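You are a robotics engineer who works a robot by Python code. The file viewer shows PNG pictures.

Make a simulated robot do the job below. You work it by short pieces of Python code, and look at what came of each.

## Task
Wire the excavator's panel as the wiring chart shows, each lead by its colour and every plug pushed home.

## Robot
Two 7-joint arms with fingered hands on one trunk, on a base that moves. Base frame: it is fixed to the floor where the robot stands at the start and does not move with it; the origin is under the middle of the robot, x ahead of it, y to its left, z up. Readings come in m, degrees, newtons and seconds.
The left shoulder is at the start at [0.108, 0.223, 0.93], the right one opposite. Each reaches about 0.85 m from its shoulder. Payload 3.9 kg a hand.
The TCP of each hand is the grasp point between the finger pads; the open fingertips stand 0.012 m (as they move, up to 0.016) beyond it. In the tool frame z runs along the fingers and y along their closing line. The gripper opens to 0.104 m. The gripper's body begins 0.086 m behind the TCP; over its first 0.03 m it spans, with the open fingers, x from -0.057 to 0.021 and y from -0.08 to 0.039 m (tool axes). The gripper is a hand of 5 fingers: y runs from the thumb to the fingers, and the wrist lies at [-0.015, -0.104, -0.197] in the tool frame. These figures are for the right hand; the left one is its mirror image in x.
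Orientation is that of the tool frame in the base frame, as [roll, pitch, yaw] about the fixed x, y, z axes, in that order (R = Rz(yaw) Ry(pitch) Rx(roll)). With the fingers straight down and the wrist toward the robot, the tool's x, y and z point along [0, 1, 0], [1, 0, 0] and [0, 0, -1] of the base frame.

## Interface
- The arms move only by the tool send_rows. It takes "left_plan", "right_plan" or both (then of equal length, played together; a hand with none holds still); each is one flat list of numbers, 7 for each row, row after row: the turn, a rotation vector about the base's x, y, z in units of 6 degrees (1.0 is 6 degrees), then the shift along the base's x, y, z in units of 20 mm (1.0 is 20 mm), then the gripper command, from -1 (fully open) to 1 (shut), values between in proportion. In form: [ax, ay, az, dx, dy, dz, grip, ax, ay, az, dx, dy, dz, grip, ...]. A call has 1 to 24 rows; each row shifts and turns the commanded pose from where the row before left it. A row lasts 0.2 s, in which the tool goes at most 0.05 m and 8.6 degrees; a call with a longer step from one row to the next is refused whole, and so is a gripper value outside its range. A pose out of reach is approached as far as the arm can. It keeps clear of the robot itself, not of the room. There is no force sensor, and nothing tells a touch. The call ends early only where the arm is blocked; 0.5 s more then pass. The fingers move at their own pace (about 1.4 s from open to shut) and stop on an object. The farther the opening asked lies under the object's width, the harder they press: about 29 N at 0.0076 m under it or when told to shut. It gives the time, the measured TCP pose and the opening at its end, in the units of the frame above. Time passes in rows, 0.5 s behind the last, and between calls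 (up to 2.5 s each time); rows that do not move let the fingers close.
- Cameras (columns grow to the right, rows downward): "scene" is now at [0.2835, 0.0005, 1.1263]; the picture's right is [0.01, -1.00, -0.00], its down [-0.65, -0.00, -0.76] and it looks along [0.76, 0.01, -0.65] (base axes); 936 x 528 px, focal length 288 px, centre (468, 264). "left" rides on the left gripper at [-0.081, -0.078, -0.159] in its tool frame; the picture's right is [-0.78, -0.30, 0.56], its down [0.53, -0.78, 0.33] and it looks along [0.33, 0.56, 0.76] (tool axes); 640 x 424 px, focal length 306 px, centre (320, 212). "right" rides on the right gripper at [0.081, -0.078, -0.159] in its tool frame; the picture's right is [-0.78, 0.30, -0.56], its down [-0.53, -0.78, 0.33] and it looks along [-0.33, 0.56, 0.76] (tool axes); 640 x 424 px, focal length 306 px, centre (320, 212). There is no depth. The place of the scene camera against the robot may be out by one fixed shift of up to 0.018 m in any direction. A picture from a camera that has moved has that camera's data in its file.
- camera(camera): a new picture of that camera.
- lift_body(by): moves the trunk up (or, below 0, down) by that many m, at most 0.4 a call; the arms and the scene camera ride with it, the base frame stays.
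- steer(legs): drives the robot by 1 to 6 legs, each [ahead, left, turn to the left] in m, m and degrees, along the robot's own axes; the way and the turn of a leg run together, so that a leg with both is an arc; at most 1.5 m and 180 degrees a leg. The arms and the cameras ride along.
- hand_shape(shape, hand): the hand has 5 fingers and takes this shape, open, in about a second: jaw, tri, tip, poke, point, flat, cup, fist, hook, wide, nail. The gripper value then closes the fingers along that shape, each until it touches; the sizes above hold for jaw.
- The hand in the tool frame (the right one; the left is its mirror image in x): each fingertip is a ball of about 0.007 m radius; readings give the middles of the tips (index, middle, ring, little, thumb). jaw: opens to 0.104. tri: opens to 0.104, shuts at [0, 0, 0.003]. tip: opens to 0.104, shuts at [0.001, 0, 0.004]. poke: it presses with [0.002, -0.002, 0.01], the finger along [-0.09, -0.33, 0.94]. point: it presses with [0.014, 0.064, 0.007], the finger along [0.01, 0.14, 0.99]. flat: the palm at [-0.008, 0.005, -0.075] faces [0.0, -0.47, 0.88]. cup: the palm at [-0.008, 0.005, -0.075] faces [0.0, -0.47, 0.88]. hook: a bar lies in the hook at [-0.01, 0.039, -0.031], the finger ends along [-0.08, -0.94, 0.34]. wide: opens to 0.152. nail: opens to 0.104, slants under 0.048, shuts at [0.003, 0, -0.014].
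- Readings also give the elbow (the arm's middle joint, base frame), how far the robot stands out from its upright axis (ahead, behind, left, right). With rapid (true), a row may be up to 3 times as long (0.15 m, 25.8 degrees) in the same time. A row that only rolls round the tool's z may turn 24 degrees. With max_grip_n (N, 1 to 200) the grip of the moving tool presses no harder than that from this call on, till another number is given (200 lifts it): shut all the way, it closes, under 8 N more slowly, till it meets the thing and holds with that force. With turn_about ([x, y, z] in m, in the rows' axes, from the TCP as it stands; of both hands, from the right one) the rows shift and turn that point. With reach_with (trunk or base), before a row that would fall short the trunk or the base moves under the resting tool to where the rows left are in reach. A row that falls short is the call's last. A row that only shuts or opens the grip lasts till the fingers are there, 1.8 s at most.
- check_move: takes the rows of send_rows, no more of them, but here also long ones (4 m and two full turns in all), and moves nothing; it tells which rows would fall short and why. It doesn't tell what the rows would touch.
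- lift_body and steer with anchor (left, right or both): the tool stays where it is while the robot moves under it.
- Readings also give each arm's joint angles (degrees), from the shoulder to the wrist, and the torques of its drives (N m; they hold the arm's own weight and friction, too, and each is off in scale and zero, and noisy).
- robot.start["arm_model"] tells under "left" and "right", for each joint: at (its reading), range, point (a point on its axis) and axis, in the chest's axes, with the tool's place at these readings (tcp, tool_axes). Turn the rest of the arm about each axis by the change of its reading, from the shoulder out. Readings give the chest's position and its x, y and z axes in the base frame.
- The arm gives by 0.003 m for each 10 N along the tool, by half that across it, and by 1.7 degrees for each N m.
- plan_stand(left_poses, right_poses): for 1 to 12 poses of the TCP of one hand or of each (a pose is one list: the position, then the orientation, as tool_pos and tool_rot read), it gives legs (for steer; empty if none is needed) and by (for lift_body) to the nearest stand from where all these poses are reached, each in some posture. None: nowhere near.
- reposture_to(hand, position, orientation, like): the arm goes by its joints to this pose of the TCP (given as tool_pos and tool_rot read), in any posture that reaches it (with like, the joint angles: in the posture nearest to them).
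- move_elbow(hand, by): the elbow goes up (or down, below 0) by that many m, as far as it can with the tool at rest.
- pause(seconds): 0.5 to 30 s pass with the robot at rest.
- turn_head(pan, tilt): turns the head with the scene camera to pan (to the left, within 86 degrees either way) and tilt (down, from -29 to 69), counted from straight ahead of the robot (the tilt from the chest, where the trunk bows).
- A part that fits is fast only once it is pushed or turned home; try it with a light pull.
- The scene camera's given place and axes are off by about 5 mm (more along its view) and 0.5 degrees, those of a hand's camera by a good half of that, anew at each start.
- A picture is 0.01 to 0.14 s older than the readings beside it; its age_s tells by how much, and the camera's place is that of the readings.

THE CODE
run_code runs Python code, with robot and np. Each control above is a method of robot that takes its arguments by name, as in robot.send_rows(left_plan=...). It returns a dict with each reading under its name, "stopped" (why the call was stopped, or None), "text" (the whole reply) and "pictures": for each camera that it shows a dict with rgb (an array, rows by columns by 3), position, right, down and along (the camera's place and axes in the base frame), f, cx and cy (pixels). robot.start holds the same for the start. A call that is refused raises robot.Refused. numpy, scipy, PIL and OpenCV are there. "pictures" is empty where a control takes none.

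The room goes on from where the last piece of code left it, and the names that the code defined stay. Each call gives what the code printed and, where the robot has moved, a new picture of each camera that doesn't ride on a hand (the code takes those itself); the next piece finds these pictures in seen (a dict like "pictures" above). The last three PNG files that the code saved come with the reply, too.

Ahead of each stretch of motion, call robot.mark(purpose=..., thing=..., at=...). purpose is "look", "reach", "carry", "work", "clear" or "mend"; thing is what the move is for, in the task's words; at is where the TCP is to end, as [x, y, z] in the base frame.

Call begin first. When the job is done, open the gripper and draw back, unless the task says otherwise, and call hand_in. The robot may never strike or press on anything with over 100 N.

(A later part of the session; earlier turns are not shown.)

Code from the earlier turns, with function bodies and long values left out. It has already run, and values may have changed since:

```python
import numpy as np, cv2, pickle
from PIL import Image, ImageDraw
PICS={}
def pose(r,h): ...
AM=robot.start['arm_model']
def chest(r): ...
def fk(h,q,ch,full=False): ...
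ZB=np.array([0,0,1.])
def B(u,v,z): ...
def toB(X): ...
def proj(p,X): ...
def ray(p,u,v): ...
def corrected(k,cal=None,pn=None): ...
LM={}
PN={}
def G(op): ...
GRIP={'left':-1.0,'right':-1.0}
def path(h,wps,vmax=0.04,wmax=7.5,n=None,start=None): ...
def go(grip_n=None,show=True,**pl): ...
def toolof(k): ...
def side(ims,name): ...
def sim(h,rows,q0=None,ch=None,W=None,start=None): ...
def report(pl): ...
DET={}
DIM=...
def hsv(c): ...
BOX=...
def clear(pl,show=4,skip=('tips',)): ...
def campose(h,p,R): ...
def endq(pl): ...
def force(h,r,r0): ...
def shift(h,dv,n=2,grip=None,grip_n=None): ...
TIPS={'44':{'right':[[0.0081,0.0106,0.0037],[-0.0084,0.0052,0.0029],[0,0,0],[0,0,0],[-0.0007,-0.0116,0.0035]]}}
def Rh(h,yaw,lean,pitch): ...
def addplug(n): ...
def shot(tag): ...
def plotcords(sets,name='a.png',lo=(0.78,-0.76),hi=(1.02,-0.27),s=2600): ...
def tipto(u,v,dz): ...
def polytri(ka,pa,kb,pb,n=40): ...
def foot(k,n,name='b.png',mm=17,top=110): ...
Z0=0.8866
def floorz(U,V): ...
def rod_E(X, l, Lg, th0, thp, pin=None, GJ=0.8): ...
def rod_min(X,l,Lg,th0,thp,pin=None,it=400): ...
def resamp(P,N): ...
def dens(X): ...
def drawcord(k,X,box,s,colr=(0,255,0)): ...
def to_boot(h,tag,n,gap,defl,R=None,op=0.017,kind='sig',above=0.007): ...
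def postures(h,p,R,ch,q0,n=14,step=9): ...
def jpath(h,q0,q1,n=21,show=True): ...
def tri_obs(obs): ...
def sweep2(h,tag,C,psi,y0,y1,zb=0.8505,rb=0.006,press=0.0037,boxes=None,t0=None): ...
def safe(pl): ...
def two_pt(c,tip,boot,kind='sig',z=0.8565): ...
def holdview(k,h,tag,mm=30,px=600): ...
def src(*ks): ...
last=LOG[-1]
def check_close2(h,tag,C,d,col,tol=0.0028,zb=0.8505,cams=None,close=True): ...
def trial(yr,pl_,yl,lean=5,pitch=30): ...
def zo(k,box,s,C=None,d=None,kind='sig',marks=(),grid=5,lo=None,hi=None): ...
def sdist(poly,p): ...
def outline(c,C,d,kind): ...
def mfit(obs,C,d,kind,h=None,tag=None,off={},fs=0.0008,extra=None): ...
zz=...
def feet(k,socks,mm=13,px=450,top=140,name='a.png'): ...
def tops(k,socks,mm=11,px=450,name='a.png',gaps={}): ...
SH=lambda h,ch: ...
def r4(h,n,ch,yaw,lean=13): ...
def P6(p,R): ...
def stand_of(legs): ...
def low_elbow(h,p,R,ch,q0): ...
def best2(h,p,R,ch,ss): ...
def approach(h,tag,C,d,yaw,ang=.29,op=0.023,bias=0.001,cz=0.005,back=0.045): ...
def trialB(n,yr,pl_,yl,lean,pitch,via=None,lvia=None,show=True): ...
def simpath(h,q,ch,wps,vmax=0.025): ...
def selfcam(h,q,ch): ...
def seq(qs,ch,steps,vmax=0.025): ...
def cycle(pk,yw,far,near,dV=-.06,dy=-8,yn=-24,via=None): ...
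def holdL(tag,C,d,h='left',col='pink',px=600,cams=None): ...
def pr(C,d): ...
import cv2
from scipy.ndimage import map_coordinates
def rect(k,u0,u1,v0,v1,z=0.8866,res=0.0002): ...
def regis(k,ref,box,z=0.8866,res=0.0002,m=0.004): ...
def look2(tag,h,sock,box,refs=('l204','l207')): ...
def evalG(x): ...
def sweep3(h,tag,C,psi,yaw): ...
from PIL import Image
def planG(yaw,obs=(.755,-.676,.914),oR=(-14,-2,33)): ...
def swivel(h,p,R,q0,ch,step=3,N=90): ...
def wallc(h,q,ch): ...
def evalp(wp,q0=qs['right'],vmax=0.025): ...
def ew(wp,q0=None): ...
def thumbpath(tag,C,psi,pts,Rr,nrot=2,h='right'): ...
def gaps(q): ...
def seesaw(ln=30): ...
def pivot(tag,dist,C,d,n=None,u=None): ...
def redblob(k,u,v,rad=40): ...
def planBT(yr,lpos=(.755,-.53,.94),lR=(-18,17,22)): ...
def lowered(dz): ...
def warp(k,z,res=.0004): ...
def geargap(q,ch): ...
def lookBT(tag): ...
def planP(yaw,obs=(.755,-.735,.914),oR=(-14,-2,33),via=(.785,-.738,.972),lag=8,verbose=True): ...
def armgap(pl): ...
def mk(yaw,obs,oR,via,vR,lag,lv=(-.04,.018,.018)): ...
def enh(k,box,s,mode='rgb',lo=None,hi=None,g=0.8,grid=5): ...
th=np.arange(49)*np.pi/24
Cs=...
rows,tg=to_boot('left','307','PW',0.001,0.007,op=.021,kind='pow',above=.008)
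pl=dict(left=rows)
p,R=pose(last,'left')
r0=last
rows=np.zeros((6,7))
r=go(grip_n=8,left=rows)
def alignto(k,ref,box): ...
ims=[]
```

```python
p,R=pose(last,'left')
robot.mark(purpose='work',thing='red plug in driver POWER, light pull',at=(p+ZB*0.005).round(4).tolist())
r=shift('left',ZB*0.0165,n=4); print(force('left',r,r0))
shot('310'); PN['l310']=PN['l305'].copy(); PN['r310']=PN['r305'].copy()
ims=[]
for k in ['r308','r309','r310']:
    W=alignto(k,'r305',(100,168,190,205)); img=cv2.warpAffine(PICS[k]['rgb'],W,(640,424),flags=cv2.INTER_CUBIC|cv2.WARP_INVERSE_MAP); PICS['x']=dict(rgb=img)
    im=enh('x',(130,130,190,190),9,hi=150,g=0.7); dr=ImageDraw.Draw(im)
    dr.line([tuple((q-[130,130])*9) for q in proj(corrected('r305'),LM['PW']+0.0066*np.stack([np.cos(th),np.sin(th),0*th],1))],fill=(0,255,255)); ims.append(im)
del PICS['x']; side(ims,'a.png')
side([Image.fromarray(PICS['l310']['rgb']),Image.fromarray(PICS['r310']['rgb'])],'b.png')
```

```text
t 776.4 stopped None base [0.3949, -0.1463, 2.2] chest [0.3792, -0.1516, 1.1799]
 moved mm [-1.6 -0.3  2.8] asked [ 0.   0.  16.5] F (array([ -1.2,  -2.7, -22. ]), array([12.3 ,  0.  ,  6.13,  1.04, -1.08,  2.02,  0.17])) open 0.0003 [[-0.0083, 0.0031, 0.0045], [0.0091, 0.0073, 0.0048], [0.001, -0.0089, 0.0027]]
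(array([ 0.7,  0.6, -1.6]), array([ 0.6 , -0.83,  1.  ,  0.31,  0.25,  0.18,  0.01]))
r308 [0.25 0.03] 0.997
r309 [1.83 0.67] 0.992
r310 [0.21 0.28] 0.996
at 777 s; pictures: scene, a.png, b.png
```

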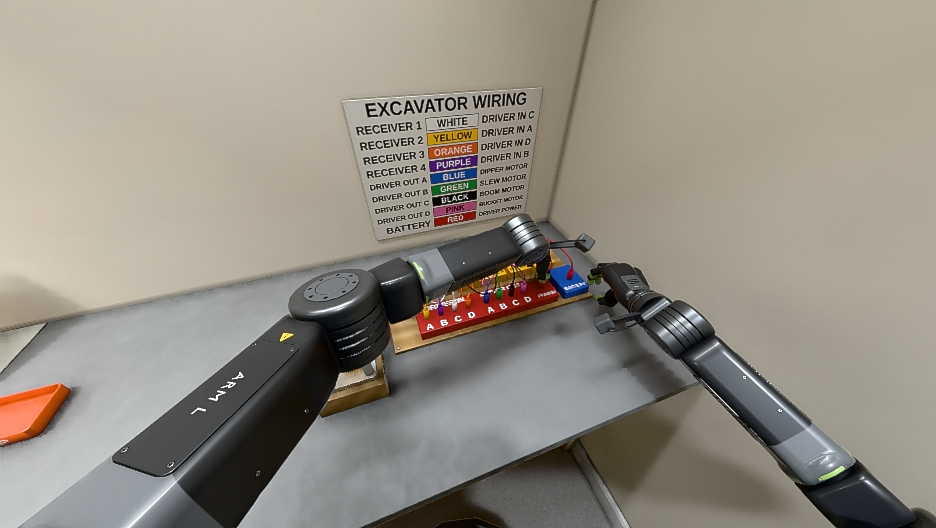

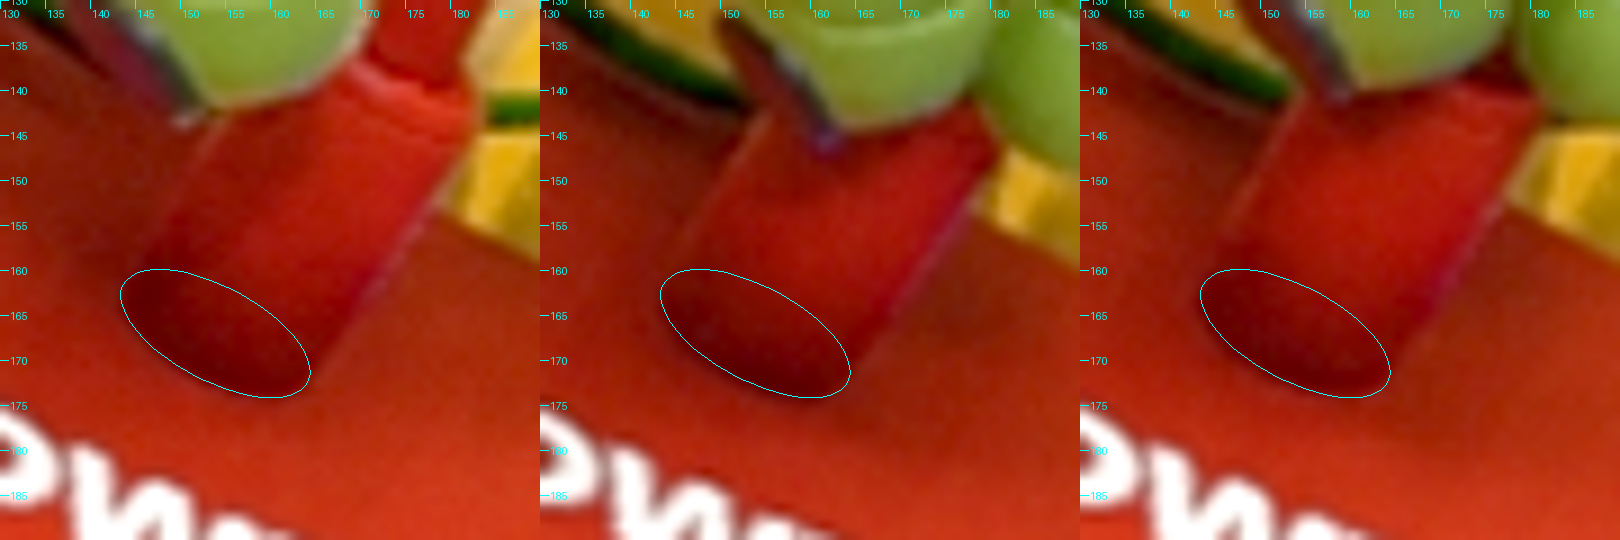

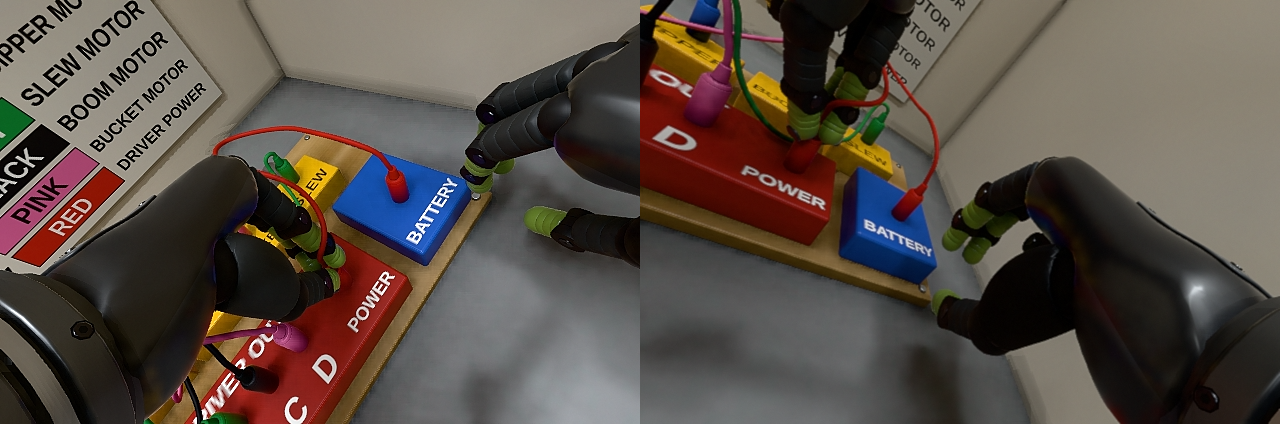

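```python
addplug('PW')
side([enh('l310',(190,100,420,300),3.5,hi=200),enh('r310',(130,20,330,220),3.5,hi=200)],'a.png')
print({n:toB(LM[n]).round(3).tolist() for n in LM})
ch=chest(last)
for h in('left','right'):
    p,R,P,A=fk(h,np.array(last[h+'_joint angles']),ch,True); print(h,toB(P[1]).round(3),toB(P[3]).round(3),toB(P[5]).round(3),toB(p).round(3),AM[h]['range'])
print({k:(v[0].round(2).tolist(),v[1].round(2).tolist()) for k,v in BOX.items() if k[0]!='p' or k=='panel'})
```

```text
{'BT': [0.834, -0.722, 0.887], 'Boom': [0.943, -0.482, 0.887], 'Bucket': [0.94, -0.625, 0.887], 'Dipper': [0.942, -0.553, 0.887], 'IA': [0.838, -0.352, 0.887], 'IB': [0.837, -0.384, 0.887], 'IC': [0.837, -0.416, 0.887], 'ID': [0.836, -0.448, 0.887], 'OA': [0.835, -0.494, 0.887], 'OB': [0.835, -0.526, 0.887], 'OC': [0.834, -0.558, 0.887], 'OD': [0.833, -0.59, 0.887], 'PW': [0.832, -0.642, 0.887], 'R1': [0.951, -0.314, 0.887], 'R2': [0.951, -0.346, 0.887], 'R3': [0.95, -0.378, 0.887], 'R4': [0.95, -0.41, 0.887], 'Slew': [0.939, -0.697, 0.887], 'b1': [0.744, -0.383, 0.858], 'b2': [0.724, -0.395, 0.858], 'e1': [0.673, -0.751, 0.858], 'e2': [0.654, -0.77, 0.858], 'g1': [0.705, 0.039, 0.859], 'g2': [0.68, 0.043, 0.858], 'k1': [0.715, -0.066, 0.858], 'k2': [0.691, -0.052, 0.858], 'kBL': [0.909, -0.149, 0.985], 'kBR': [0.908, -0.225, 0.984], 'kFL': [0.733, -0.146, 0.984], 'kFR': [0.732, -0.222, 0.984], 'o1': [0.615, -0.496, 0.858], 'o2': [0.593, -0.486, 0.858], 'p1': [0.605, -0.289, 0.859], 'p2': [0.584, -0.27, 0.858], 'u1': [0.751, -0.785, 0.858], 'u2': [0.724, -0.788, 0.858], 'w1': [0.622, 0.015, 0.858], 'w2': [0.597, 0.021, 0.858], 'y1': [0.697, -0.519, 0.859], 'y2': [0.682, -0.498, 0.858], 'BTok': [0.834, -0.722, 0.887]}
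left [ 0.411 -0.052  1.179] [ 0.679 -0.232  1.119] [ 0.763 -0.522  1.103] [ 0.83  -0.639  0.924] [[-66.0, 170.0], [-23.0, 147.0], [-147.0, 147.0], [2.0, 144.0], [-164.0, 164.0], [-115.0, 115.0], [-172.0, 172.0]]
right [ 0.294 -0.483  1.178] [ 0.269 -0.733  0.967] [ 0.564 -0.696  1.023] [ 0.756 -0.738  0.915] [[-66.0, 170.0], [-23.0, 147.0], [-147.0, 147.0], [2.0, 144.0], [-164.0, 164.0], [-115.0, 115.0], [-172.0, 172.0]]
Traceback (most recent call last):
  File "code624", line 7, in <module>
    print({k:(v[0].round(2).tolist(),v[1].round(2).tolist()) for k,v in BOX.items() if k[0]!='p' or k=='panel'})
              ^^^^^^^^^^
AttributeError: 'list' object has no attribute 'round'. Did you mean: 'count'?
at 777 s; pictures: a.png
```

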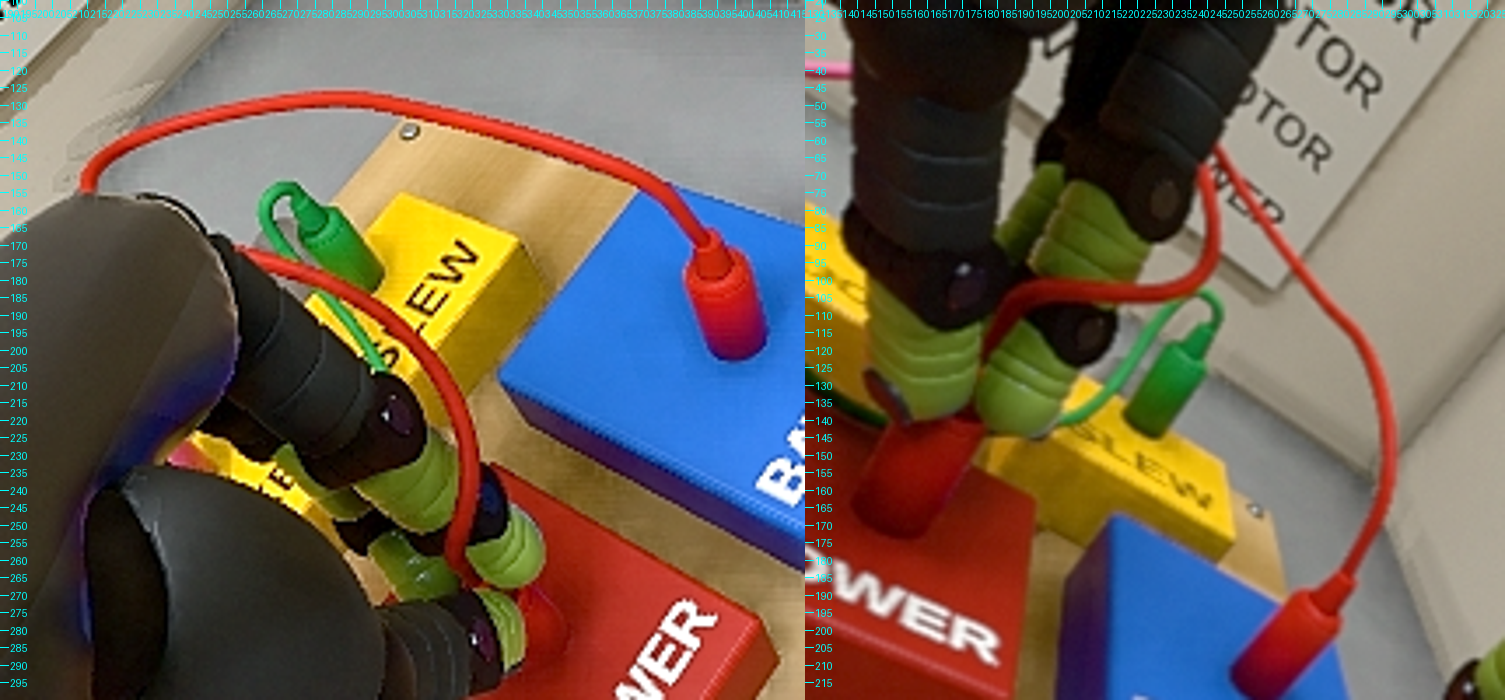

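```python
SOCK=['R1','R2','R3','R4','IA','IB','IC','ID','OA','OB','OC','OD','PW','BT','Boom','Dipper','Bucket','Slew']
pl0,Rl0=pose(last,'left'); pr0,Rr0=pose(last,'right')
def exitplan(lend,lR,rend,rR,lag=5):
    ll=path('left',[(pl0+B(0,.004,.028),Rl0,G(.024),0.018),(pl0+B(-.008,.012,.072),Rl0,G(.024),0.028),(pl0+B(-.06,.035,.10),Rh('left',-24,12,12),G(.03),0.04),(B(*lend),Rh('left',*lR),-1,0.045)])
    ll=np.vstack([[0,0,0,0,0,0,G(.024)],ll]); ll[1:4,6]=G(.024)
    rr=path('right',[(B(*rend),Rh('right',*rR),-1,0.02)])
    n=max(len(ll),len(rr)+lag)
    pad=lambda x,i,g0:np.vstack([np.tile([0,0,0,0,0,0,g0],(i,1)),x,np.tile([0,0,0,0,0,0,x[-1,6]],(n-i-len(x),1))])
    pl=dict(left=pad(ll,0,1),right=pad(rr,lag,GRIP['right'])); report(pl); clear(pl,6,); print('arms',armgap(pl).min(),'wall',min(gaps(x[0])[0][0] for x in sim('right',pl['right'])),'gear',[min(geargap(x[0],ch)[j] for x in sim('left',pl['left'])) for j in range(3)])
    qs=endq(pl)
    for h in('left','right'):
        p,R=fk(h,qs[h],ch); c=campose(h,p,R); print(h,'cam',toB(c['position']).round(2),[(n_,proj(c,LM[n_]).round().astype(int).tolist(),round(float(np.linalg.norm(LM[n_]-c['position'])),2)) for n_ in ['R1','R4','IA','ID','OD','BT','Boom','Slew']])
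    print(); return pl
for a in [((.70,-.34,1.04),(10,5,30),(.70,-.70,.99),(-5,0,28)),((.69,-.38,1.03),(20,5,30),(.71,-.71,1.0),(-10,0,25))]:
    pl=exitplan(*a)
```

```text
left 16 q [ 119.   -2. -111.  129.   63. -115.  152.] elbow end [ 0.69 -0.16  1.32] minV -0.232 minZ 1.119 wrist [ 0.51 -0.34  1.16] err 0.0 margin 0.0
right 16 q [ -1.  72.   0. 128.  38. -42.  40.] elbow end [ 0.23 -0.79  1.08] minV -0.787 minZ 0.967 wrist [ 0.51 -0.7   1.12] err 0.0 margin 16.0
[(-0.018, 'l:pPW', 0, 'tips'), (-0.01, 'r:wallR', 15, 'elbow'), (0.02, 'l:pOD', 0, 'little'), (0.031, 'arms', 10, ('cam', 'cam')), (0.035, 'l:pOC', 0, 'little'), (0.045, 'r:pBT', 4, 'fing')]
arms 0.031 wall 0.004 gear [np.float64(0.0798), np.float64(0.0981), np.float64(0.1144)]
left cam [ 0.56 -0.43  1.15] [('R1', [385, 223], 0.49), ('R4', [446, 197], 0.47), ('IA', [418, 266], 0.39), ('ID', [503, 237], 0.38), ('OD', [677, 177], 0.41), ('BT', [926, 89], 0.48), ('Boom', [501, 176], 0.47), ('Slew', [729, 80], 0.53)]
right cam [ 0.57 -0.61  1.09] [('R1', [-96, -38], 0.53), ('R4', [24, 38], 0.48), ('IA', [-200, -7], 0.43), ('ID', [-25, 89], 0.38), ('OD', [153, 186], 0.34), ('BT', [268, 246], 0.36), ('Boom', [95, 85], 0.45), ('Slew', [259, 188], 0.44)]

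left 14 q [ 120.  -14. -112.  115.   75. -114.  157.] elbow end [ 0.65 -0.22  1.32] minV -0.232 minZ 1.119 wrist [ 0.5  -0.42  1.15] err 0.0 margin 1.0
right 14 q [ 11.  68.  -6. 127.  39. -54.  39.] elbow end [ 0.25 -0.79  1.06] minV -0.785 minZ 0.967 wrist [ 0.53 -0.69  1.14] err 0.0 margin 17.0
[(-0.018, 'l:pPW', 0, 'tips'), (-0.008, 'r:wallR', 13, 'elbow'), (0.011, 'arms', 10, ('cam', 'cam')), (0.02, 'l:pOD', 0, 'little'), (0.035, 'l:pOC', 0, 'little'), (0.045, 'r:pBT', 4, 'fing')]
arms 0.011 wall 0.005 gear [np.float64(0.0798), np.float64(0.0981), np.float64(0.1144)]
left cam [ 0.57 -0.5   1.14] [('R1', [386, 210], 0.49), ('R4', [447, 190], 0.47), ('IA', [402, 257], 0.4), ('ID', [486, 238], 0.37), ('OD', [676, 195], 0.38), ('BT', [1007, 115], 0.43), ('Boom', [504, 173], 0.45), ('Slew', [781, 82], 0.49)]
right cam [ 0.59 -0.61  1.11] [('R1', [-200, -73], 0.52), ('R4', [-38, 19], 0.47), ('IA', [-336, -24], 0.42), ('ID', [-94, 86], 0.37), ('OD', [123, 186], 0.33), ('BT', [251, 242], 0.35), ('Boom', [51, 72], 0.44), ('Slew', [240, 178], 0.42)]
at 777 s; pictures: none, as the robot has not moved
```

```python
lo,hi=np.array(AM['left']['range']).T
def lrows(lend,lR):
    ll=path('left',[(pl0+B(0,.004,.028),Rl0,G(.024),0.018),(pl0+B(-.008,.012,.072),Rl0,G(.024),0.028),(pl0+B(-.055,.04,.10),Rh('left',-28,14,8),G(.03),0.04),(B(*lend),Rh('left',*lR),-1,0.045)])
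    ll=np.vstack([[0,0,0,0,0,0,G(.024)],ll]); ll[1:4,6]=G(.024); return ll
for lend in [(.72,-.46,1.02),(.69,-.48,1.02),(.74,-.40,1.04),(.70,-.40,1.03)]:
    for lR in [(0,15,10),(5,25,10),(-10,20,15),(10,30,0)]:
        o=sim('left',lrows(lend,lR)); q=o[-1][0]; p,R=fk('left',q,ch); c=campose('left',p,R)
        print(lend,lR,q.round(),'m',min(np.minimum(x[0]-lo,hi-x[0]).min() for x in o).round(),'el',o[-1][1].round(2),[proj(c,LM[n_]).round().astype(int).tolist() for n_ in ['R1','IA','OA','Boom']])
for rend in [(.70,-.70,.93),(.71,-.69,.95),(.69,-.68,.93)]:
    for rR in [(-15,-2,33),(-15,-10,25),(-5,-10,25)]:
        o=sim('right',path('right',[(B(*rend),Rh('right',*rR),-1,0.02)])); print(rend,rR,o[-1][0].round(),o[-1][1].round(3),min(gaps(x[0])[0][0] for x in o))
```

```text
(0.72, -0.46, 1.02) (0, 15, 10) [  88.    5.  -85.  112.   39. -106.  117.] m 8.0 el [ 0.73 -0.13  1.16] [[235, 224], [264, 275], [367, 230], [334, 180]]
(0.72, -0.46, 1.02) (5, 25, 10) [  84.    7.  -85.  117.   32. -106.  124.] m 8.0 el [ 0.73 -0.12  1.14] [[221, 214], [245, 270], [355, 240], [329, 186]]
(0.72, -0.46, 1.02) (-10, 20, 15) [ 86.  12. -87. 120.  30. -96. 112.] m 8.0 el [ 0.74 -0.09  1.15] [[205, 262], [241, 309], [345, 252], [307, 209]]
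(0.72, -0.46, 1.02) (10, 30, 0) [  81.    9.  -79.  116.   37. -104.  129.] m 8.0 el [ 0.73 -0.1   1.12] [[209, 173], [232, 237], [347, 221], [325, 159]]
(0.69, -0.48, 1.02) (0, 15, 10) [  88.   -1.  -85.  111.   40. -110.  120.] m 5.0 el [ 0.72 -0.16  1.16] [[223, 216], [248, 263], [344, 220], [317, 174]]
(0.69, -0.48, 1.02) (5, 25, 10) [  84.    1.  -85.  116.   32. -110.  127.] m 5.0 el [ 0.72 -0.15  1.14] [[210, 204], [230, 255], [335, 226], [312, 177]]
(0.69, -0.48, 1.02) (-10, 20, 15) [  86.    6.  -87.  119.   30. -100.  115.] m 8.0 el [ 0.73 -0.13  1.15] [[191, 255], [223, 299], [322, 244], [289, 205]]
(0.69, -0.48, 1.02) (10, 30, 0) [  81.    3.  -80.  115.   36. -108.  133.] m 7.0 el [ 0.72 -0.14  1.12] [[198, 160], [218, 219], [327, 204], [309, 147]]
(0.74, -0.4, 1.04) (0, 15, 10) [  90.   16.  -82.  122.   42. -106.  114.] m 8.0 el [ 0.74 -0.07  1.17] [[277, 225], [315, 277], [423, 230], [380, 179]]
(0.74, -0.4, 1.04) (5, 25, 10) [  86.   19.  -81.  126.   36. -105.  122.] m 8.0 el [ 0.74 -0.05  1.15] [[264, 221], [297, 278], [410, 248], [374, 193]]
(0.74, -0.4, 1.04) (-10, 20, 15) [ 87.  24. -83. 128.  34. -94. 109.] m 8.0 el [ 0.74 -0.02  1.16] [[250, 258], [297, 304], [398, 248], [351, 206]]
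(0.74, -0.4, 1.04) (10, 30, 0) [  83.   20.  -76.  124.   41. -103.  127.] m 8.0 el [ 0.74 -0.04  1.13] [[254, 186], [284, 251], [398, 236], [369, 173]]
(0.7, -0.4, 1.03) (0, 15, 10) [  88.   12.  -83.  126.   42. -112.  120.] m 3.0 el [ 0.74 -0.09  1.16] [[271, 203], [306, 248], [407, 203], [369, 159]]
(0.7, -0.4, 1.03) (5, 25, 10) [  84.   15.  -83.  130.   35. -111.  127.] m 4.0 el [ 0.74 -0.08  1.14] [[261, 198], [292, 248], [398, 220], [365, 171]]
(0.7, -0.4, 1.03) (-10, 20, 15) [  86.   20.  -85.  133.   32. -100.  114.] m 8.0 el [ 0.74 -0.05  1.15] [[242, 237], [284, 277], [380, 224], [338, 188]]
(0.7, -0.4, 1.03) (10, 30, 0) [  81.   17.  -77.  129.   40. -109.  132.] m 6.0 el [ 0.73 -0.06  1.12] [[252, 161], [281, 220], [390, 205], [364, 148]]
(0.7, -0.7, 0.93) (-15, -2, 33) [ -5.  51.  -2. 129.   9. -48.  44.] [ 0.221 -0.727  0.972] 0.054
(0.7, -0.7, 0.93) (-15, -10, 25) [  7.  52. -12. 130.  10. -66.  40.] [ 0.261 -0.739  0.976] 0.047
(0.7, -0.7, 0.93) (-5, -10, 25) [  3.  61. -10. 128.  20. -52.  37.] [ 0.24  -0.764  1.017] 0.024
(0.71, -0.69, 0.95) (-15, -2, 33) [  0.  51.  -5. 130.  10. -53.  43.] [ 0.24  -0.732  0.972] 0.053
(0.71, -0.69, 0.95) (-15, -10, 25) [ 13.  51. -14. 131.  11. -71.  39.] [ 0.284 -0.74   0.975] 0.046
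(0.71, -0.69, 0.95) (-5, -10, 25) [  9.  60. -13. 129.  22. -57.  36.] [ 0.259 -0.765  1.014] 0.023
(0.69, -0.68, 0.93) (-15, -2, 33) [ -7.  49.  -3. 133.   6. -51.  44.] [ 0.216 -0.718  0.963] 0.054
(0.69, -0.68, 0.93) (-15, -10, 25) [  5.  50. -12. 133.   7. -69.  41.] [ 0.26  -0.731  0.967] 0.053
(0.69, -0.68, 0.93) (-5, -10, 25) [  1.  59. -10. 132.  17. -55.  38.] [ 0.237 -0.757  1.008] 0.029
at 777 s; pictures: none, as the robot has not moved
```

```python
for lend in [(.73,-.34,1.05),(.74,-.31,1.06),(.76,-.33,1.07)]:
    for lR in [(0,10,15),(-5,15,18),(5,10,15),(0,0,15)]:
        o=sim('left',lrows(lend,lR)); q=o[-1][0]; p,R=fk('left',q,ch); c=campose('left',p,R)
        print(lend,lR,q.round(),'m',min(np.minimum(x[0]-lo,hi-x[0]).min() for x in o).round(),'el',o[-1][1].round(2),[proj(c,LM[n_]).round().astype(int).tolist() for n_ in ['R1','R4','IA','OA','Boom']],min(min(geargap(x[0],ch)[:3]) for x in o))
# an earlier left picture with the hand wide open, to see what it hides
print([(k,PICS[k]['state'].get('left_opening')) for k in list(PICS)[-3:]], list(PICS['l310']['state'].keys()))
op=[(t_,np.array(v['left'])[4][1]) for t_,v in TIPS.items() if 'left' in v]; print(sorted(op,key=lambda x:x[1])[:8])
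```

```text
(0.73, -0.34, 1.05) (0, 10, 15) [  92.   21.  -83.  132.   43. -113.  115.] m 2.0 el [ 0.74 -0.04  1.18] [[332, 216], [388, 187], [377, 262], [489, 210], [436, 165]] 0.0798
(0.73, -0.34, 1.05) (-5, 15, 18) [  91.   27.  -84.  137.   36. -106.  112.] m 7.0 el [ 0.74 -0.    1.17] [[314, 236], [369, 207], [361, 278], [465, 225], [413, 187]] 0.0798
(0.73, -0.34, 1.05) (5, 10, 15) [  97.   19.  -88.  130.   48. -115.  122.] m 0.0 el [ 0.74 -0.05  1.21] [[343, 210], [402, 184], [384, 259], [504, 214], [453, 164]] 0.0798
(0.73, -0.34, 1.05) (0, 0, 15) [ 101.   16.  -90.  126.   53. -115.  116.] m 0.0 el [ 0.73 -0.07  1.23] [[354, 205], [409, 169], [400, 249], [518, 184], [458, 141]] 0.0798
(0.74, -0.31, 1.06) (0, 10, 15) [  93.   28.  -82.  135.   45. -111.  112.] m 4.0 el [0.73 0.   1.19] [[353, 215], [412, 186], [404, 261], [521, 208], [461, 164]] 0.0798
(0.74, -0.31, 1.06) (-5, 15, 18) [  91.   34.  -82.  140.   38. -103.  109.] m 4.0 el [0.73 0.04 1.18] [[335, 235], [391, 206], [388, 277], [494, 224], [436, 185]] 0.0798
(0.74, -0.31, 1.06) (5, 10, 15) [  95.   25.  -84.  134.   47. -115.  118.] m 0.0 el [ 0.74 -0.01  1.2 ] [[364, 210], [426, 183], [412, 261], [538, 215], [479, 163]] 0.0798
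(0.74, -0.31, 1.06) (0, 0, 15) [ 101.   22.  -88.  130.   53. -115.  113.] m 0.0 el [ 0.73 -0.03  1.23] [[375, 202], [434, 165], [429, 246], [555, 179], [487, 135]] 0.0798
(0.76, -0.33, 1.07) (0, 10, 15) [  94.   26.  -81.  129.   45. -109.  109.] m 6.0 el [ 0.74 -0.01  1.2 ] [[347, 234], [406, 205], [398, 285], [516, 234], [456, 183]] 0.0798
(0.76, -0.33, 1.07) (-5, 15, 18) [  92.   32.  -81.  134.   39. -100.  107.] m 8.0 el [0.73 0.02 1.18] [[330, 254], [386, 224], [383, 301], [491, 247], [432, 203]] 0.0798
(0.76, -0.33, 1.07) (5, 10, 15) [  94.   23.  -81.  128.   46. -114.  113.] m 1.0 el [ 0.74 -0.03  1.2 ] [[357, 229], [419, 203], [404, 284], [530, 241], [472, 184]] 0.0798
(0.76, -0.33, 1.07) (0, 0, 15) [  98.   20.  -84.  124.   50. -115.  106.] m 0.0 el [ 0.74 -0.04  1.22] [[371, 222], [430, 186], [424, 272], [550, 208], [482, 158]] 0.0798
[('s310', None), ('l310', None), ('r310', None)] ['stopped', 'taken']
[('123', np.float64(-0.0259)), ('59', np.float64(-0.0257)), ('62', np.float64(-0.0257)), ('187', np.float64(-0.0247)), ('63', np.float64(-0.0245)), ('162', np.float64(-0.024)), ('218', np.float64(-0.0237)), ('251', np.float64(-0.0237))]
at 777 s; pictures: none, as the robot has not moved
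```

```python
pl0,Rl0=pose(last,'left')
ll=path('left',[(pl0+B(0,.004,.028),Rl0,G(.024),0.018),(pl0+B(-.010,.014,.080),Rl0,G(.024),0.028)])
ll=np.vstack([[0,0,0,0,0,0,G(.024)],ll]); ll[:,6]=G(.024)
pl=dict(left=ll); report(pl); clear(pl,5)
if safe(pl):
    robot.mark(purpose='clear',thing='red plug in driver POWER',at=(pl0+B(-.010,.014,.080)).round(4).tolist())
    r0=last; r=go(**pl); print(force('left',r,r0)); shot('311')
    side([Image.fromarray(PICS['l311']['rgb']).resize((960,636),Image.BICUBIC),Image.fromarray(PICS['r311']['rgb']).resize((960,636),Image.BICUBIC)],'a.png')
```

```text
left 6 q [ 88. -10. -82.  58.  55. -60.  59.] elbow end [ 0.7  -0.21  1.16] minV -0.232 minZ 1.119 wrist [ 0.75 -0.51  1.18] err 0.0 margin 8.0
[(-0.018, 'l:pPW', 0, 'tips'), (0.02, 'l:pOD', 0, 'little'), (0.035, 'l:pOC', 0, 'little'), (0.051, 'l:pBT', 0, 'fing'), (0.056, 'l:pBucket', 0, 'little')]
safe
t 779.0 stopped None base [0.3949, -0.1463, 2.2] chest [0.3792, -0.1505, 1.183]
  left [0.9713, -0.3495, 1.0036] [175.2, 13.3, 72.3] open 0.0251 q [89.7, -10.1, -85.5, 57.9, 58.6, -57.5, 60.5] elbow [0.7324, 0.0125, 1.171]
(array([-2.8, -1.2,  0.8]), array([-0.39,  2.24,  0.06, -1.47, -0.22, -0.41, -0.07]))
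at 779 s; pictures: scene, a.png
```

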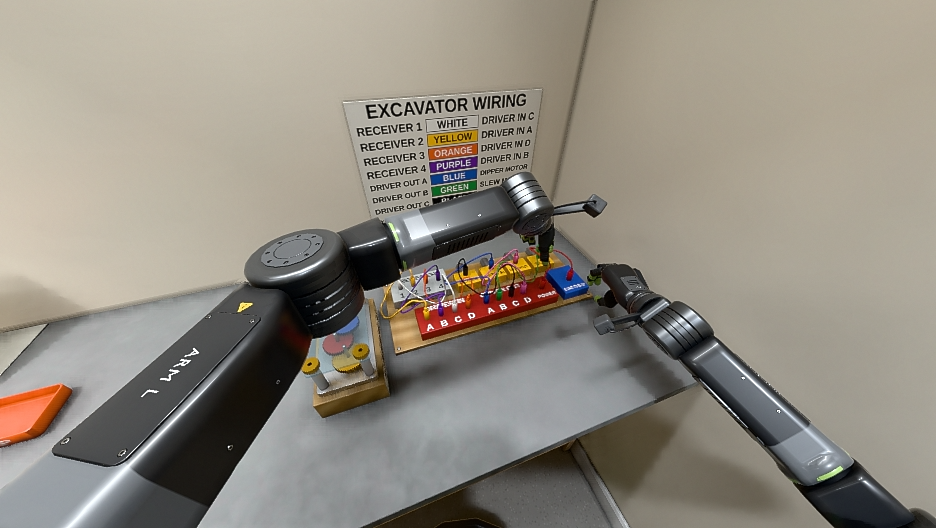

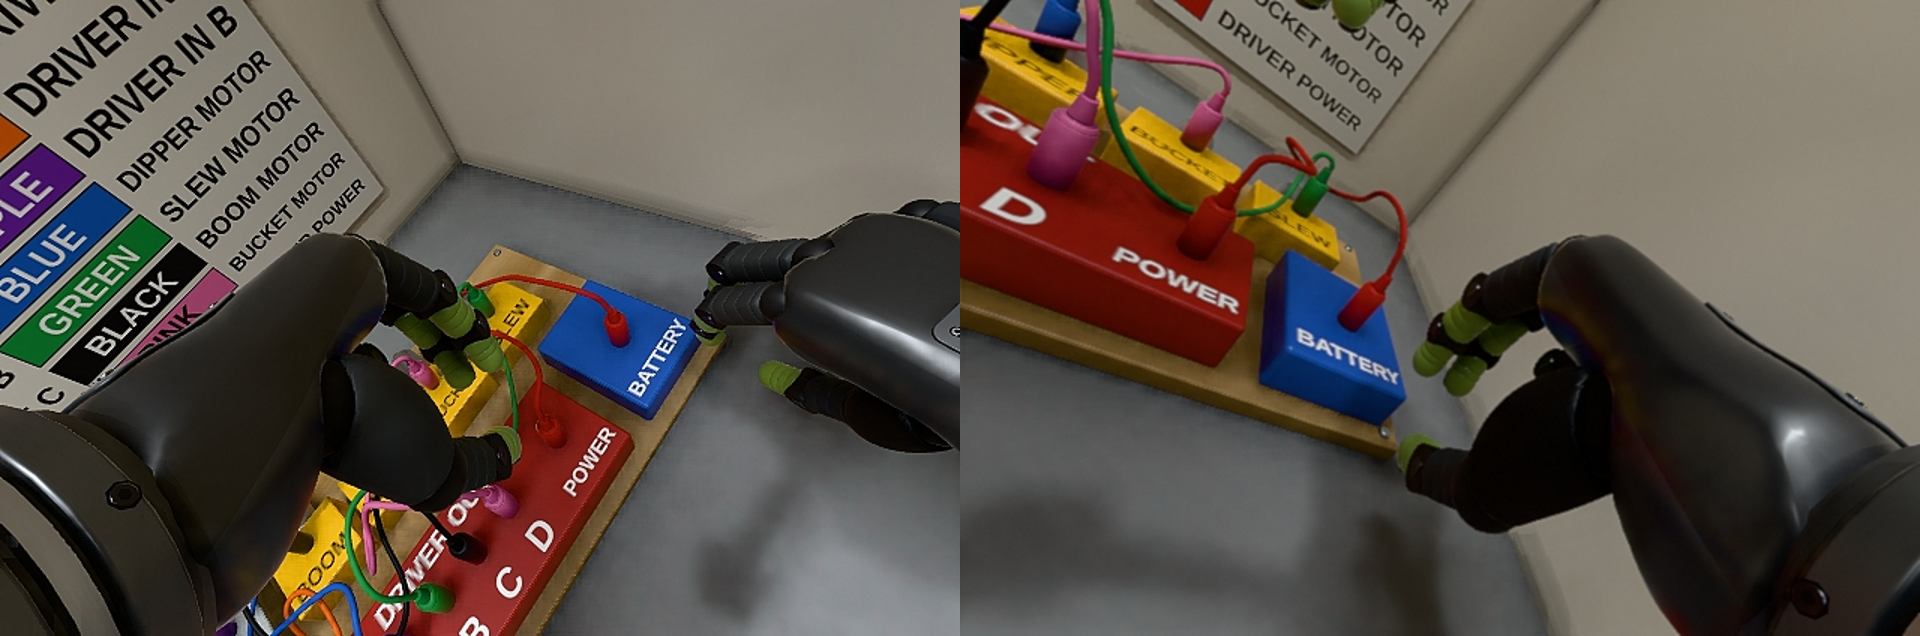

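```python
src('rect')
def bestref(n,k,top=3):
    c=corrected(k); v=LM[n]-c['position']; v/=np.linalg.norm(v); o=[]
    for kk,det in DET.items():
        if n in det and kk[0]!='s' and kk in PN and len(det)>=2:
            c2=corrected(kk); w=LM[n]-c2['position']; dist=np.linalg.norm(w); o.append((dist+0.25*np.arccos(np.clip(v@w/dist,-1,1)),kk,round(dist,2)))
    return [(x[1],x[2]) for x in sorted(o)[:top]]
for n in ['Bucket','Slew','Dipper','Boom','OD','PW','BT']: print(n,bestref(n,'r311',5))
PN['r311']=PN['r305'].copy(); PN['l311']=np.zeros(6)
feet('r311',['Dipper','Bucket','Slew','BT'],mm=24,px=400,top=200)
```

```text
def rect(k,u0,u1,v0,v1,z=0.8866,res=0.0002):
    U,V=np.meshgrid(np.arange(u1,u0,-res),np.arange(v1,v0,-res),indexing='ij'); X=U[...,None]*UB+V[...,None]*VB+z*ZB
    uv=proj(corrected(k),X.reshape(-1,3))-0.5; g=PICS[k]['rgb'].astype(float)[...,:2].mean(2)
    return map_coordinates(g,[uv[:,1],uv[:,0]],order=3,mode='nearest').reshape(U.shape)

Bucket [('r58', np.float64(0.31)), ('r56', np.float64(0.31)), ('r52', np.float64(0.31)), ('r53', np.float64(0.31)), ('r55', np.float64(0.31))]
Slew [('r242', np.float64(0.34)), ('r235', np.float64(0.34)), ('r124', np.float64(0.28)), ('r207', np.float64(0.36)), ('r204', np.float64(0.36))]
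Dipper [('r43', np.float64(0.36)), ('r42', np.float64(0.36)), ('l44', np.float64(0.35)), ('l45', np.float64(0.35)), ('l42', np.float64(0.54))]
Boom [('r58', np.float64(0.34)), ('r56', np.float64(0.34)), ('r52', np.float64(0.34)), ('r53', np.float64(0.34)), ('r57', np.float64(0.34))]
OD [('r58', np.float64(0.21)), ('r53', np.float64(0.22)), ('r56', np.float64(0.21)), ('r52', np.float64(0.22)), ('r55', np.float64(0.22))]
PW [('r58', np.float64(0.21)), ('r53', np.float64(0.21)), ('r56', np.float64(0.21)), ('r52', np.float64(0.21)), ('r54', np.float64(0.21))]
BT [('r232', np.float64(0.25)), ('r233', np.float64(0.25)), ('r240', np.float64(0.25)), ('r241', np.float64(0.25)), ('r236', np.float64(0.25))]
at 779 s; pictures: a.png
```

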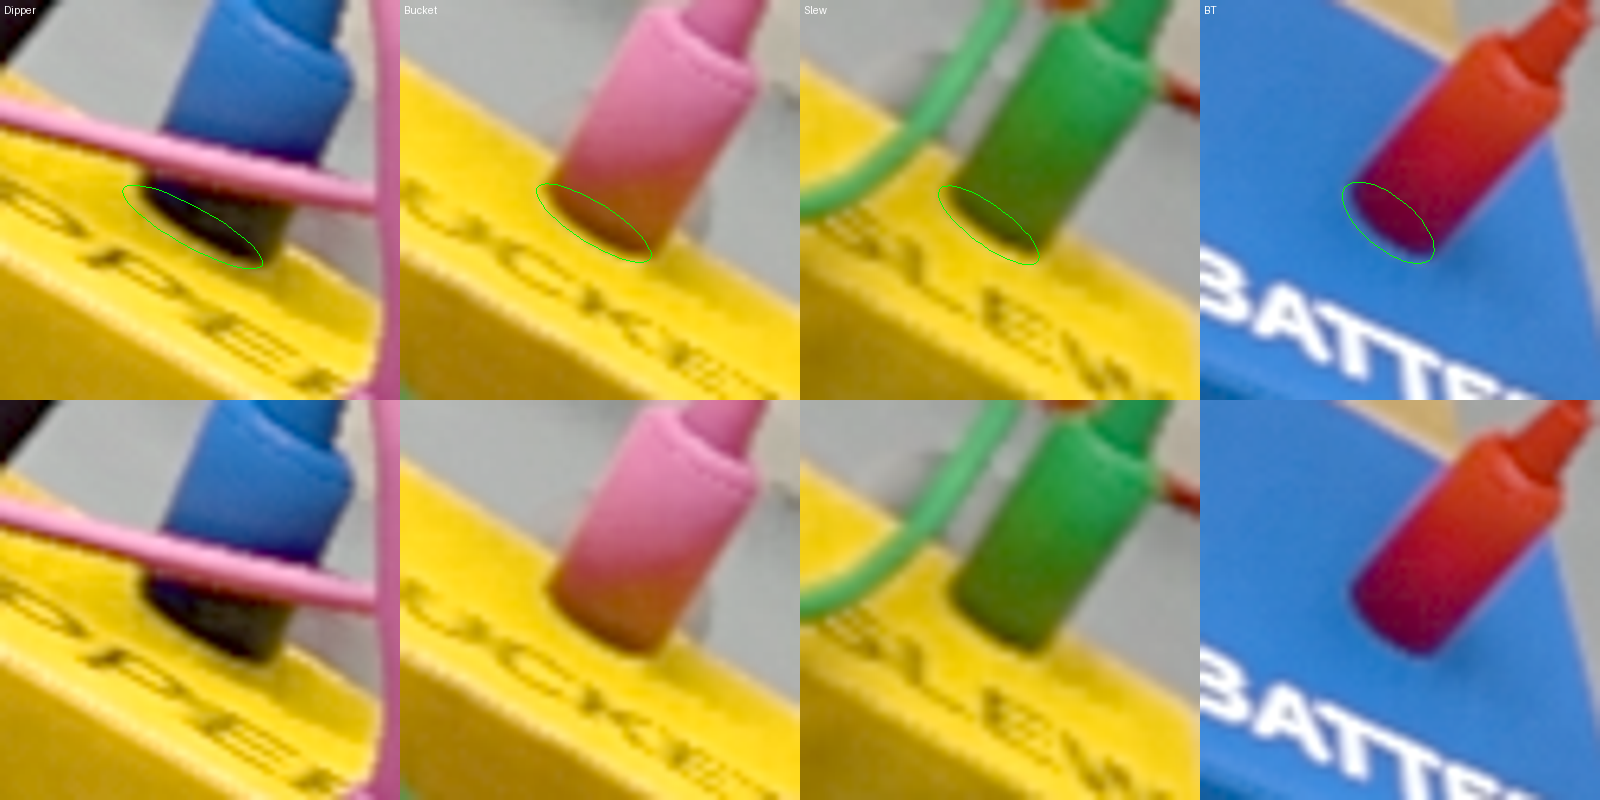

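```python
def footgap(k,n,ref=None,px=300,verbose=True,lab=None):
    X=LM[n]; b=toB(X); c=corrected(k); refs=[ref] if ref else [x[0] for x in bestref(n,k,6)]
    hw=0.024 if n in('Bucket','Slew','Dipper','Boom','BT','PW') else 0.012
    lab=lab or (-0.034,-0.010)
    g=PICS[k]['rgb'].astype(np.float32); H,W=g.shape[:2]
    cor=proj(c,np.array([B(b[0]+du,b[1]+dv,Z0) for du,dv in((lab[0],-hw),(lab[0],hw),(lab[1],hw),(lab[1],-hw))]))
    m=np.zeros((H,W),np.uint8); cv2.fillConvexPoly(m,np.round(cor-0.5).astype(np.int32),1); vv,uu=np.nonzero(m)
    if len(uu)<30: return None
    best=None
    for rf in refs:
        cr=corrected(rf); Xs=[]
        for u,v in zip(uu+0.5,vv+0.5):
            o,dd=ray(c,u,v); Xs.append(o+dd*(Z0-o[2])/dd[2])
        q=proj(cr,np.array(Xs))-0.5; chn=1 if n not in('R1','R2','R3','R4') else 1
        T=map_coordinates(cv2.GaussianBlur(PICS[rf]['rgb'][...,chn].astype(np.float32),(0,0),0.6),[q[:,1],q[:,0]],order=1,mode='nearest'); T=(T-T.mean())/(T.std()+1e-6)
        def sc(s):
            A=map_coordinates(g[...,chn],[vv+s[1],uu+s[0]],order=1,mode='nearest'); return ((A-A.mean())/(A.std()+1e-6)*T).mean()
        grid=[(sc((i,j)),i,j) for i in np.arange(-5,5.1,1) for j in np.arange(-5,5.1,1)]; _,i0,j0=max(grid)
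        s,i0,j0=max((sc((i0+i,j0+j)),i0+i,j0+j) for i in np.arange(-1,1.01,.125) for j in np.arange(-1,1.01,.125))
        # where the reference saw the socket, on the plane
        o,dd=ray(cr,*DET[rf][n]); Xr=o+dd*(Z0-o[2])/dd[2]
        if best is None or s>best[0]: best=(s,np.array([i0,j0]),rf,Xr)
    s,sh,rf,Xr=best; rb=0.006 if n[0] in 'RI' else 0.0066
    v=c['position']-X; a0=np.arctan2(v[1],v[0]); an=a0+np.linspace(-0.8,0.8,15); ring=Xr+rb*np.stack([np.cos(an),np.sin(an),0*an],1)
    zs=np.arange(-0.004,0.00601,0.0001); prof=[]
    for z in zs:
        q=proj(c,ring+ZB*z)+sh-0.5; prof.append([map_coordinates(g[...,j],[q[:,1],q[:,0]],order=3,mode='nearest').mean() for j in range(3)]) if False else prof.append([map_coordinates(g[...,j],[q[:,1],q[:,0]],order=1,mode='nearest').mean() for j in range(3)])
    prof=np.array(prof); from scipy.ndimage import gaussian_filter1d as gf
    e=np.linalg.norm(gf(prof,5,axis=0,order=1,mode='nearest'),axis=1); gap=zs[e.argmax()]
    dist=np.linalg.norm(v); el=np.arcsin(v[2]/dist); mmpx=dist/c['f']/np.cos(el)*1000
    u,vv_=proj(c,Xr+ZB*0.002)+sh; half=max(8,int(0.016*c['f']/((X-c['position'])@c['along']))); box=(int(u)-half,int(vv_)-half,int(u)+half,int(vv_)+half); sc_=px/(2*half)
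    a=np.array(Image.fromarray(PICS[k]['rgb']).crop(box)).astype(float); a=(np.clip(a/max(60,np.percentile(a,99)),0,1)**0.7*255).astype(np.uint8)
    im=Image.fromarray(a).resize((px,px),Image.BICUBIC); dr=ImageDraw.Draw(im); an=a0+np.linspace(-1.57,1.57,25); ring=Xr+rb*np.stack([np.cos(an),np.sin(an),0*an],1)
    dr.line([tuple((p+sh-box[:2])*sc_) for p in proj(c,ring)],fill=(0,255,255)); dr.text((3,3),f'{n} {k} {gap*1000:.1f}',fill=(255,255,255))
    if verbose: print(n,k,'ref',rf,'ncc %.2f'%s,'shift',sh,'gap mm %.1f'%(gap*1000),'mm/px %.1f'%mmpx)
    return im
def sheet(ims,name='a.png',cols=5,px=300):
    ims=[i for i in ims if i is not None]; o=Image.new('RGB',(px*cols,px*((len(ims)+cols-1)//cols)))
    for i,im in enumerate(ims): o.paste(im,(px*(i%cols),px*(i//cols)))
    o.save(name)
ims=[footgap('r311',n) for n in ['Dipper','Bucket','Slew','BT','PW','OD']]+[footgap('r304',n) for n in ['Dipper','Bucket','Slew','OD']]+[footgap('l302',n) for n in ['Slew','BT']]+[footgap('l311',n) for n in ['OB','OC','OD']]
sheet(ims)
```

```text
Dipper r311 ref l42 ncc 0.29 shift [1. 0.] gap mm 0.9 mm/px 1.1
Bucket r311 ref r52 ncc 0.74 shift [ 0.25  -0.625] gap mm -0.1 mm/px 1.1
Slew r311 ref r242 ncc 0.62 shift [ 1.  -0.5] gap mm -0.5 mm/px 1.2
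BT r311 ref r236 ncc 0.99 shift [ 0.625 -0.75 ] gap mm 0.4 mm/px 0.9
PW r311 ref r52 ncc 0.88 shift [ 1.5  -0.75] gap mm -0.0 mm/px 0.9
OD r311 ref r56 ncc 0.99 shift [ 2.125 -0.5  ] gap mm 0.4 mm/px 0.9
Dipper r304 ref l42 ncc 0.52 shift [ 1.75  -2.375] gap mm 0.9 mm/px 1.3
Bucket r304 ref l203 ncc 0.96 shift [ 0.75 -2.25] gap mm -0.1 mm/px 1.3
Slew r304 ref r124 ncc 0.81 shift [ 0.375 -2.25 ] gap mm 0.2 mm/px 1.3
OD r304 ref r77 ncc 1.00 shift [ 2.125 -3.625] gap mm -0.1 mm/px 1.7
Slew l302 ref l235 ncc 0.82 shift [ 0.5  -0.25] gap mm 0.2 mm/px 1.6
BT l302 ref r124 ncc 0.91 shift [ 0.75  -0.125] gap mm 0.1 mm/px 1.4
OB l311 ref l236 ncc 1.00 shift [-1.375  0.375] gap mm -0.6 mm/px 2.4
OC l311 ref l52 ncc 0.99 shift [-1.25   0.375] gap mm 1.4 mm/px 2.6
OD l311 ref r83 ncc 0.99 shift [-0.875  0.5  ] gap mm 1.0 mm/px 2.7
at 779 s; pictures: a.png
```

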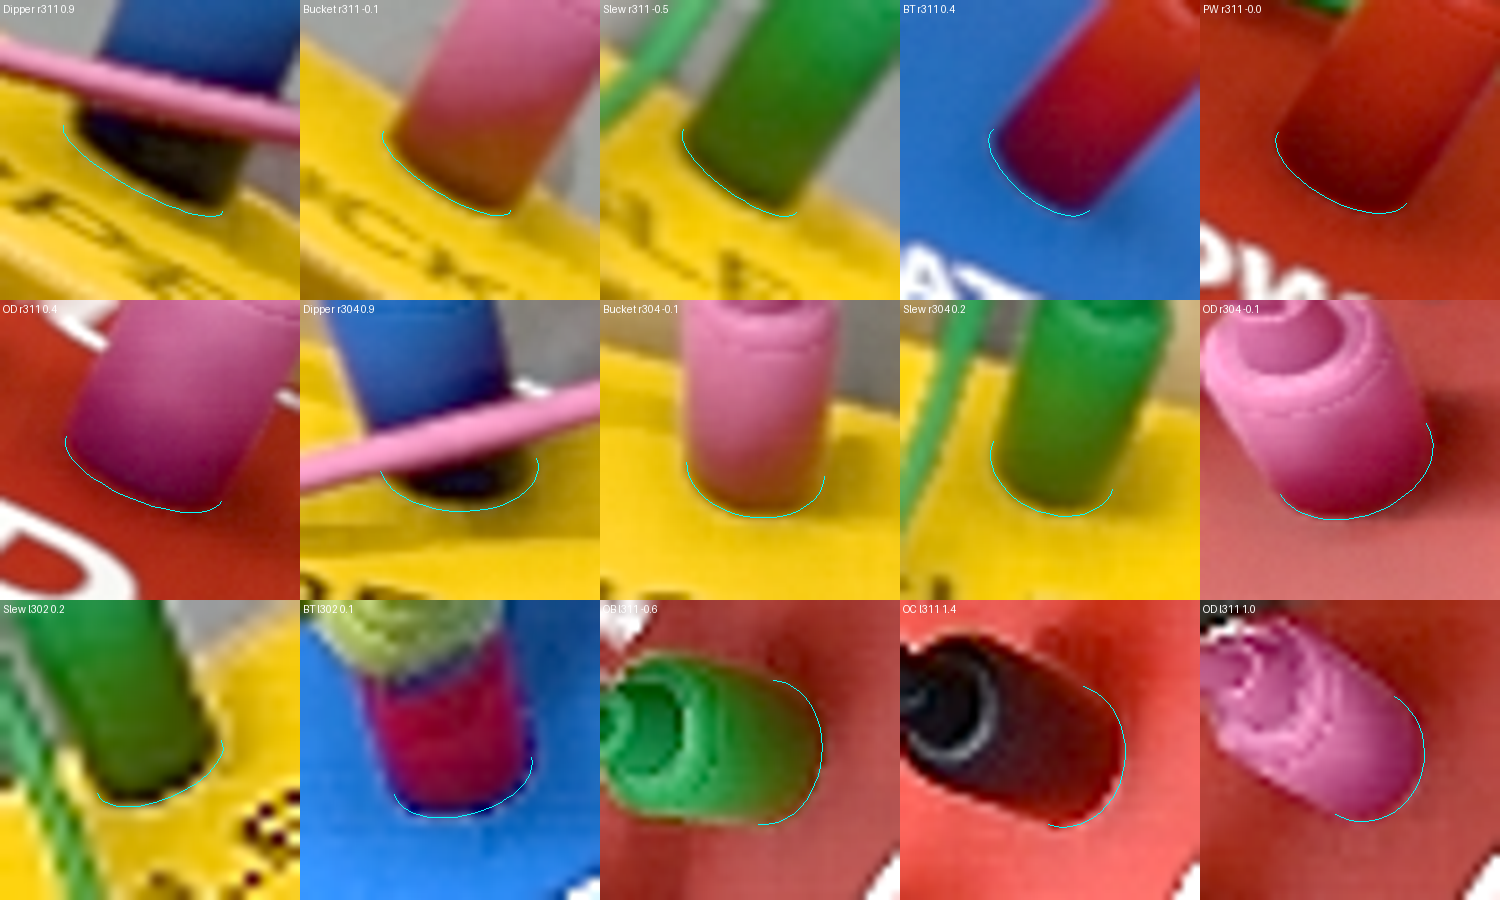

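```python
ch=chest(last); pl0,Rl0=pose(last,'left')
def exit2(lend,lR,rend,rR,lag=4):
    ll=path('left',[(B(.775,-.565,1.035),Rh('left',-26,14,8),G(.035),0.035),(B(*lend),Rh('left',*lR),-1,0.045)])
    rr=path('right',[(B(.72,-.715,.925),Rh('right',-13,-4,32),G(.04),0.02),(B(*rend),Rh('right',*rR),-1,0.025)])
    n=max(len(ll),len(rr)+lag)
    pad=lambda x,i,g0:np.vstack([np.tile([0,0,0,0,0,0,g0],(i,1)),x,np.tile([0,0,0,0,0,0,x[-1,6]],(n-i-len(x),1))])
    pl=dict(left=pad(ll,0,GRIP['left']),right=pad(rr,lag,GRIP['right'])); report(pl); clear(pl,6); print('arms',armgap(pl).min(),'wall',min(gaps(x[0])[0][0] for x in sim('right',pl['right'])),'gear',[min(geargap(x[0],ch)[j] for x in sim('left',pl['left'])) for j in range(3)])
    qs=endq(pl)
    for h in('left','right'):
        p,R=fk(h,qs[h],ch); c=campose(h,p,R); print(h,'cam',toB(c['position']).round(2),[(n_,proj(c,LM[n_]).round().astype(int).tolist()) for n_ in ['R1','R4','IA','ID','OA','OD','Boom','Dipper']])
    print(); return pl
for a in [((.735,-.33,1.06),(-5,13,16),(.675,-.63,.93),(-3,-6,30)),((.74,-.335,1.06),(-4,12,15),(.68,-.62,.935),(2,-6,30))]:
    pl=exit2(*a)
```

```text
left 12 q [  97.   29.  -87.  136.   43. -103.  114.] elbow end [0.73 0.01 1.21] minV -0.197 minZ 1.176 wrist [ 0.59 -0.26  1.21] err 0.0 margin 8.0
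right 12 q [ -8.  54.  -7. 138.  10. -50.  40.] elbow end [ 0.21 -0.73  0.99] minV -0.738 minZ 0.969 wrist [ 0.48 -0.61  1.05] err 0.0 margin 6.0
[(0.039, 'r:wallR', 8, 'elbow'), (0.044, 'r:pBT', 0, 'fing'), (0.069, 'l:pOD', 0, 'tips'), (0.07, 'l:pPW', 0, 'tips'), (0.081, 'l:pOC', 0, 'tips'), (0.082, 'r:bench', 3, 'thenar')]
arms 0.095 wall 0.048 gear [np.float64(0.1421), np.float64(0.1499), np.float64(0.152)]
left cam [ 0.6  -0.36  1.21] [('R1', [326, 232]), ('R4', [381, 202]), ('IA', [377, 274]), ('ID', [446, 238]), ('OA', [481, 220]), ('OD', [556, 181]), ('Boom', [426, 180]), ('Dipper', [470, 156])]
right cam [ 0.54 -0.52  1.02] [('R1', [18, -67]), ('R4', [120, 18]), ('IA', [-35, -44]), ('ID', [106, 62]), ('OA', [158, 101]), ('OD', [246, 167]), ('Boom', [180, 69]), ('Dipper', [231, 112])]

left 12 q [  97.   27.  -87.  134.   45. -103.  113.] elbow end [ 0.73 -0.    1.21] minV -0.197 minZ 1.176 wrist [ 0.59 -0.27  1.22] err 0.0 margin 10.0
right 12 q [ -6.  58.  -8. 137.  14. -46.  39.] elbow end [ 0.22 -0.75  1.  ] minV -0.747 minZ 0.969 wrist [ 0.49 -0.62  1.06] err 0.0 margin 7.0
[(0.03, 'r:wallR', 9, 'elbow'), (0.044, 'r:pBT', 0, 'fing'), (0.069, 'l:pOD', 0, 'tips'), (0.07, 'l:pPW', 0, 'tips'), (0.081, 'l:pOC', 0, 'tips'), (0.082, 'r:bench', 3, 'thenar')]
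arms 0.095 wall 0.04 gear [np.float64(0.142), np.float64(0.1498), np.float64(0.152)]
left cam [ 0.61 -0.37  1.21] [('R1', [327, 230]), ('R4', [383, 200]), ('IA', [377, 275]), ('ID', [448, 239]), ('OA', [484, 220]), ('OD', [562, 181]), ('Boom', [428, 178]), ('Dipper', [474, 153])]
right cam [ 0.54 -0.53  1.03] [('R1', [69, -27]), ('R4', [152, 45]), ('IA', [22, -6]), ('ID', [136, 85]), ('OA', [181, 122]), ('OD', [260, 185]), ('Boom', [204, 92]), ('Dipper', [250, 132])]
at 779 s; pictures: none, as the robot has not moved
```

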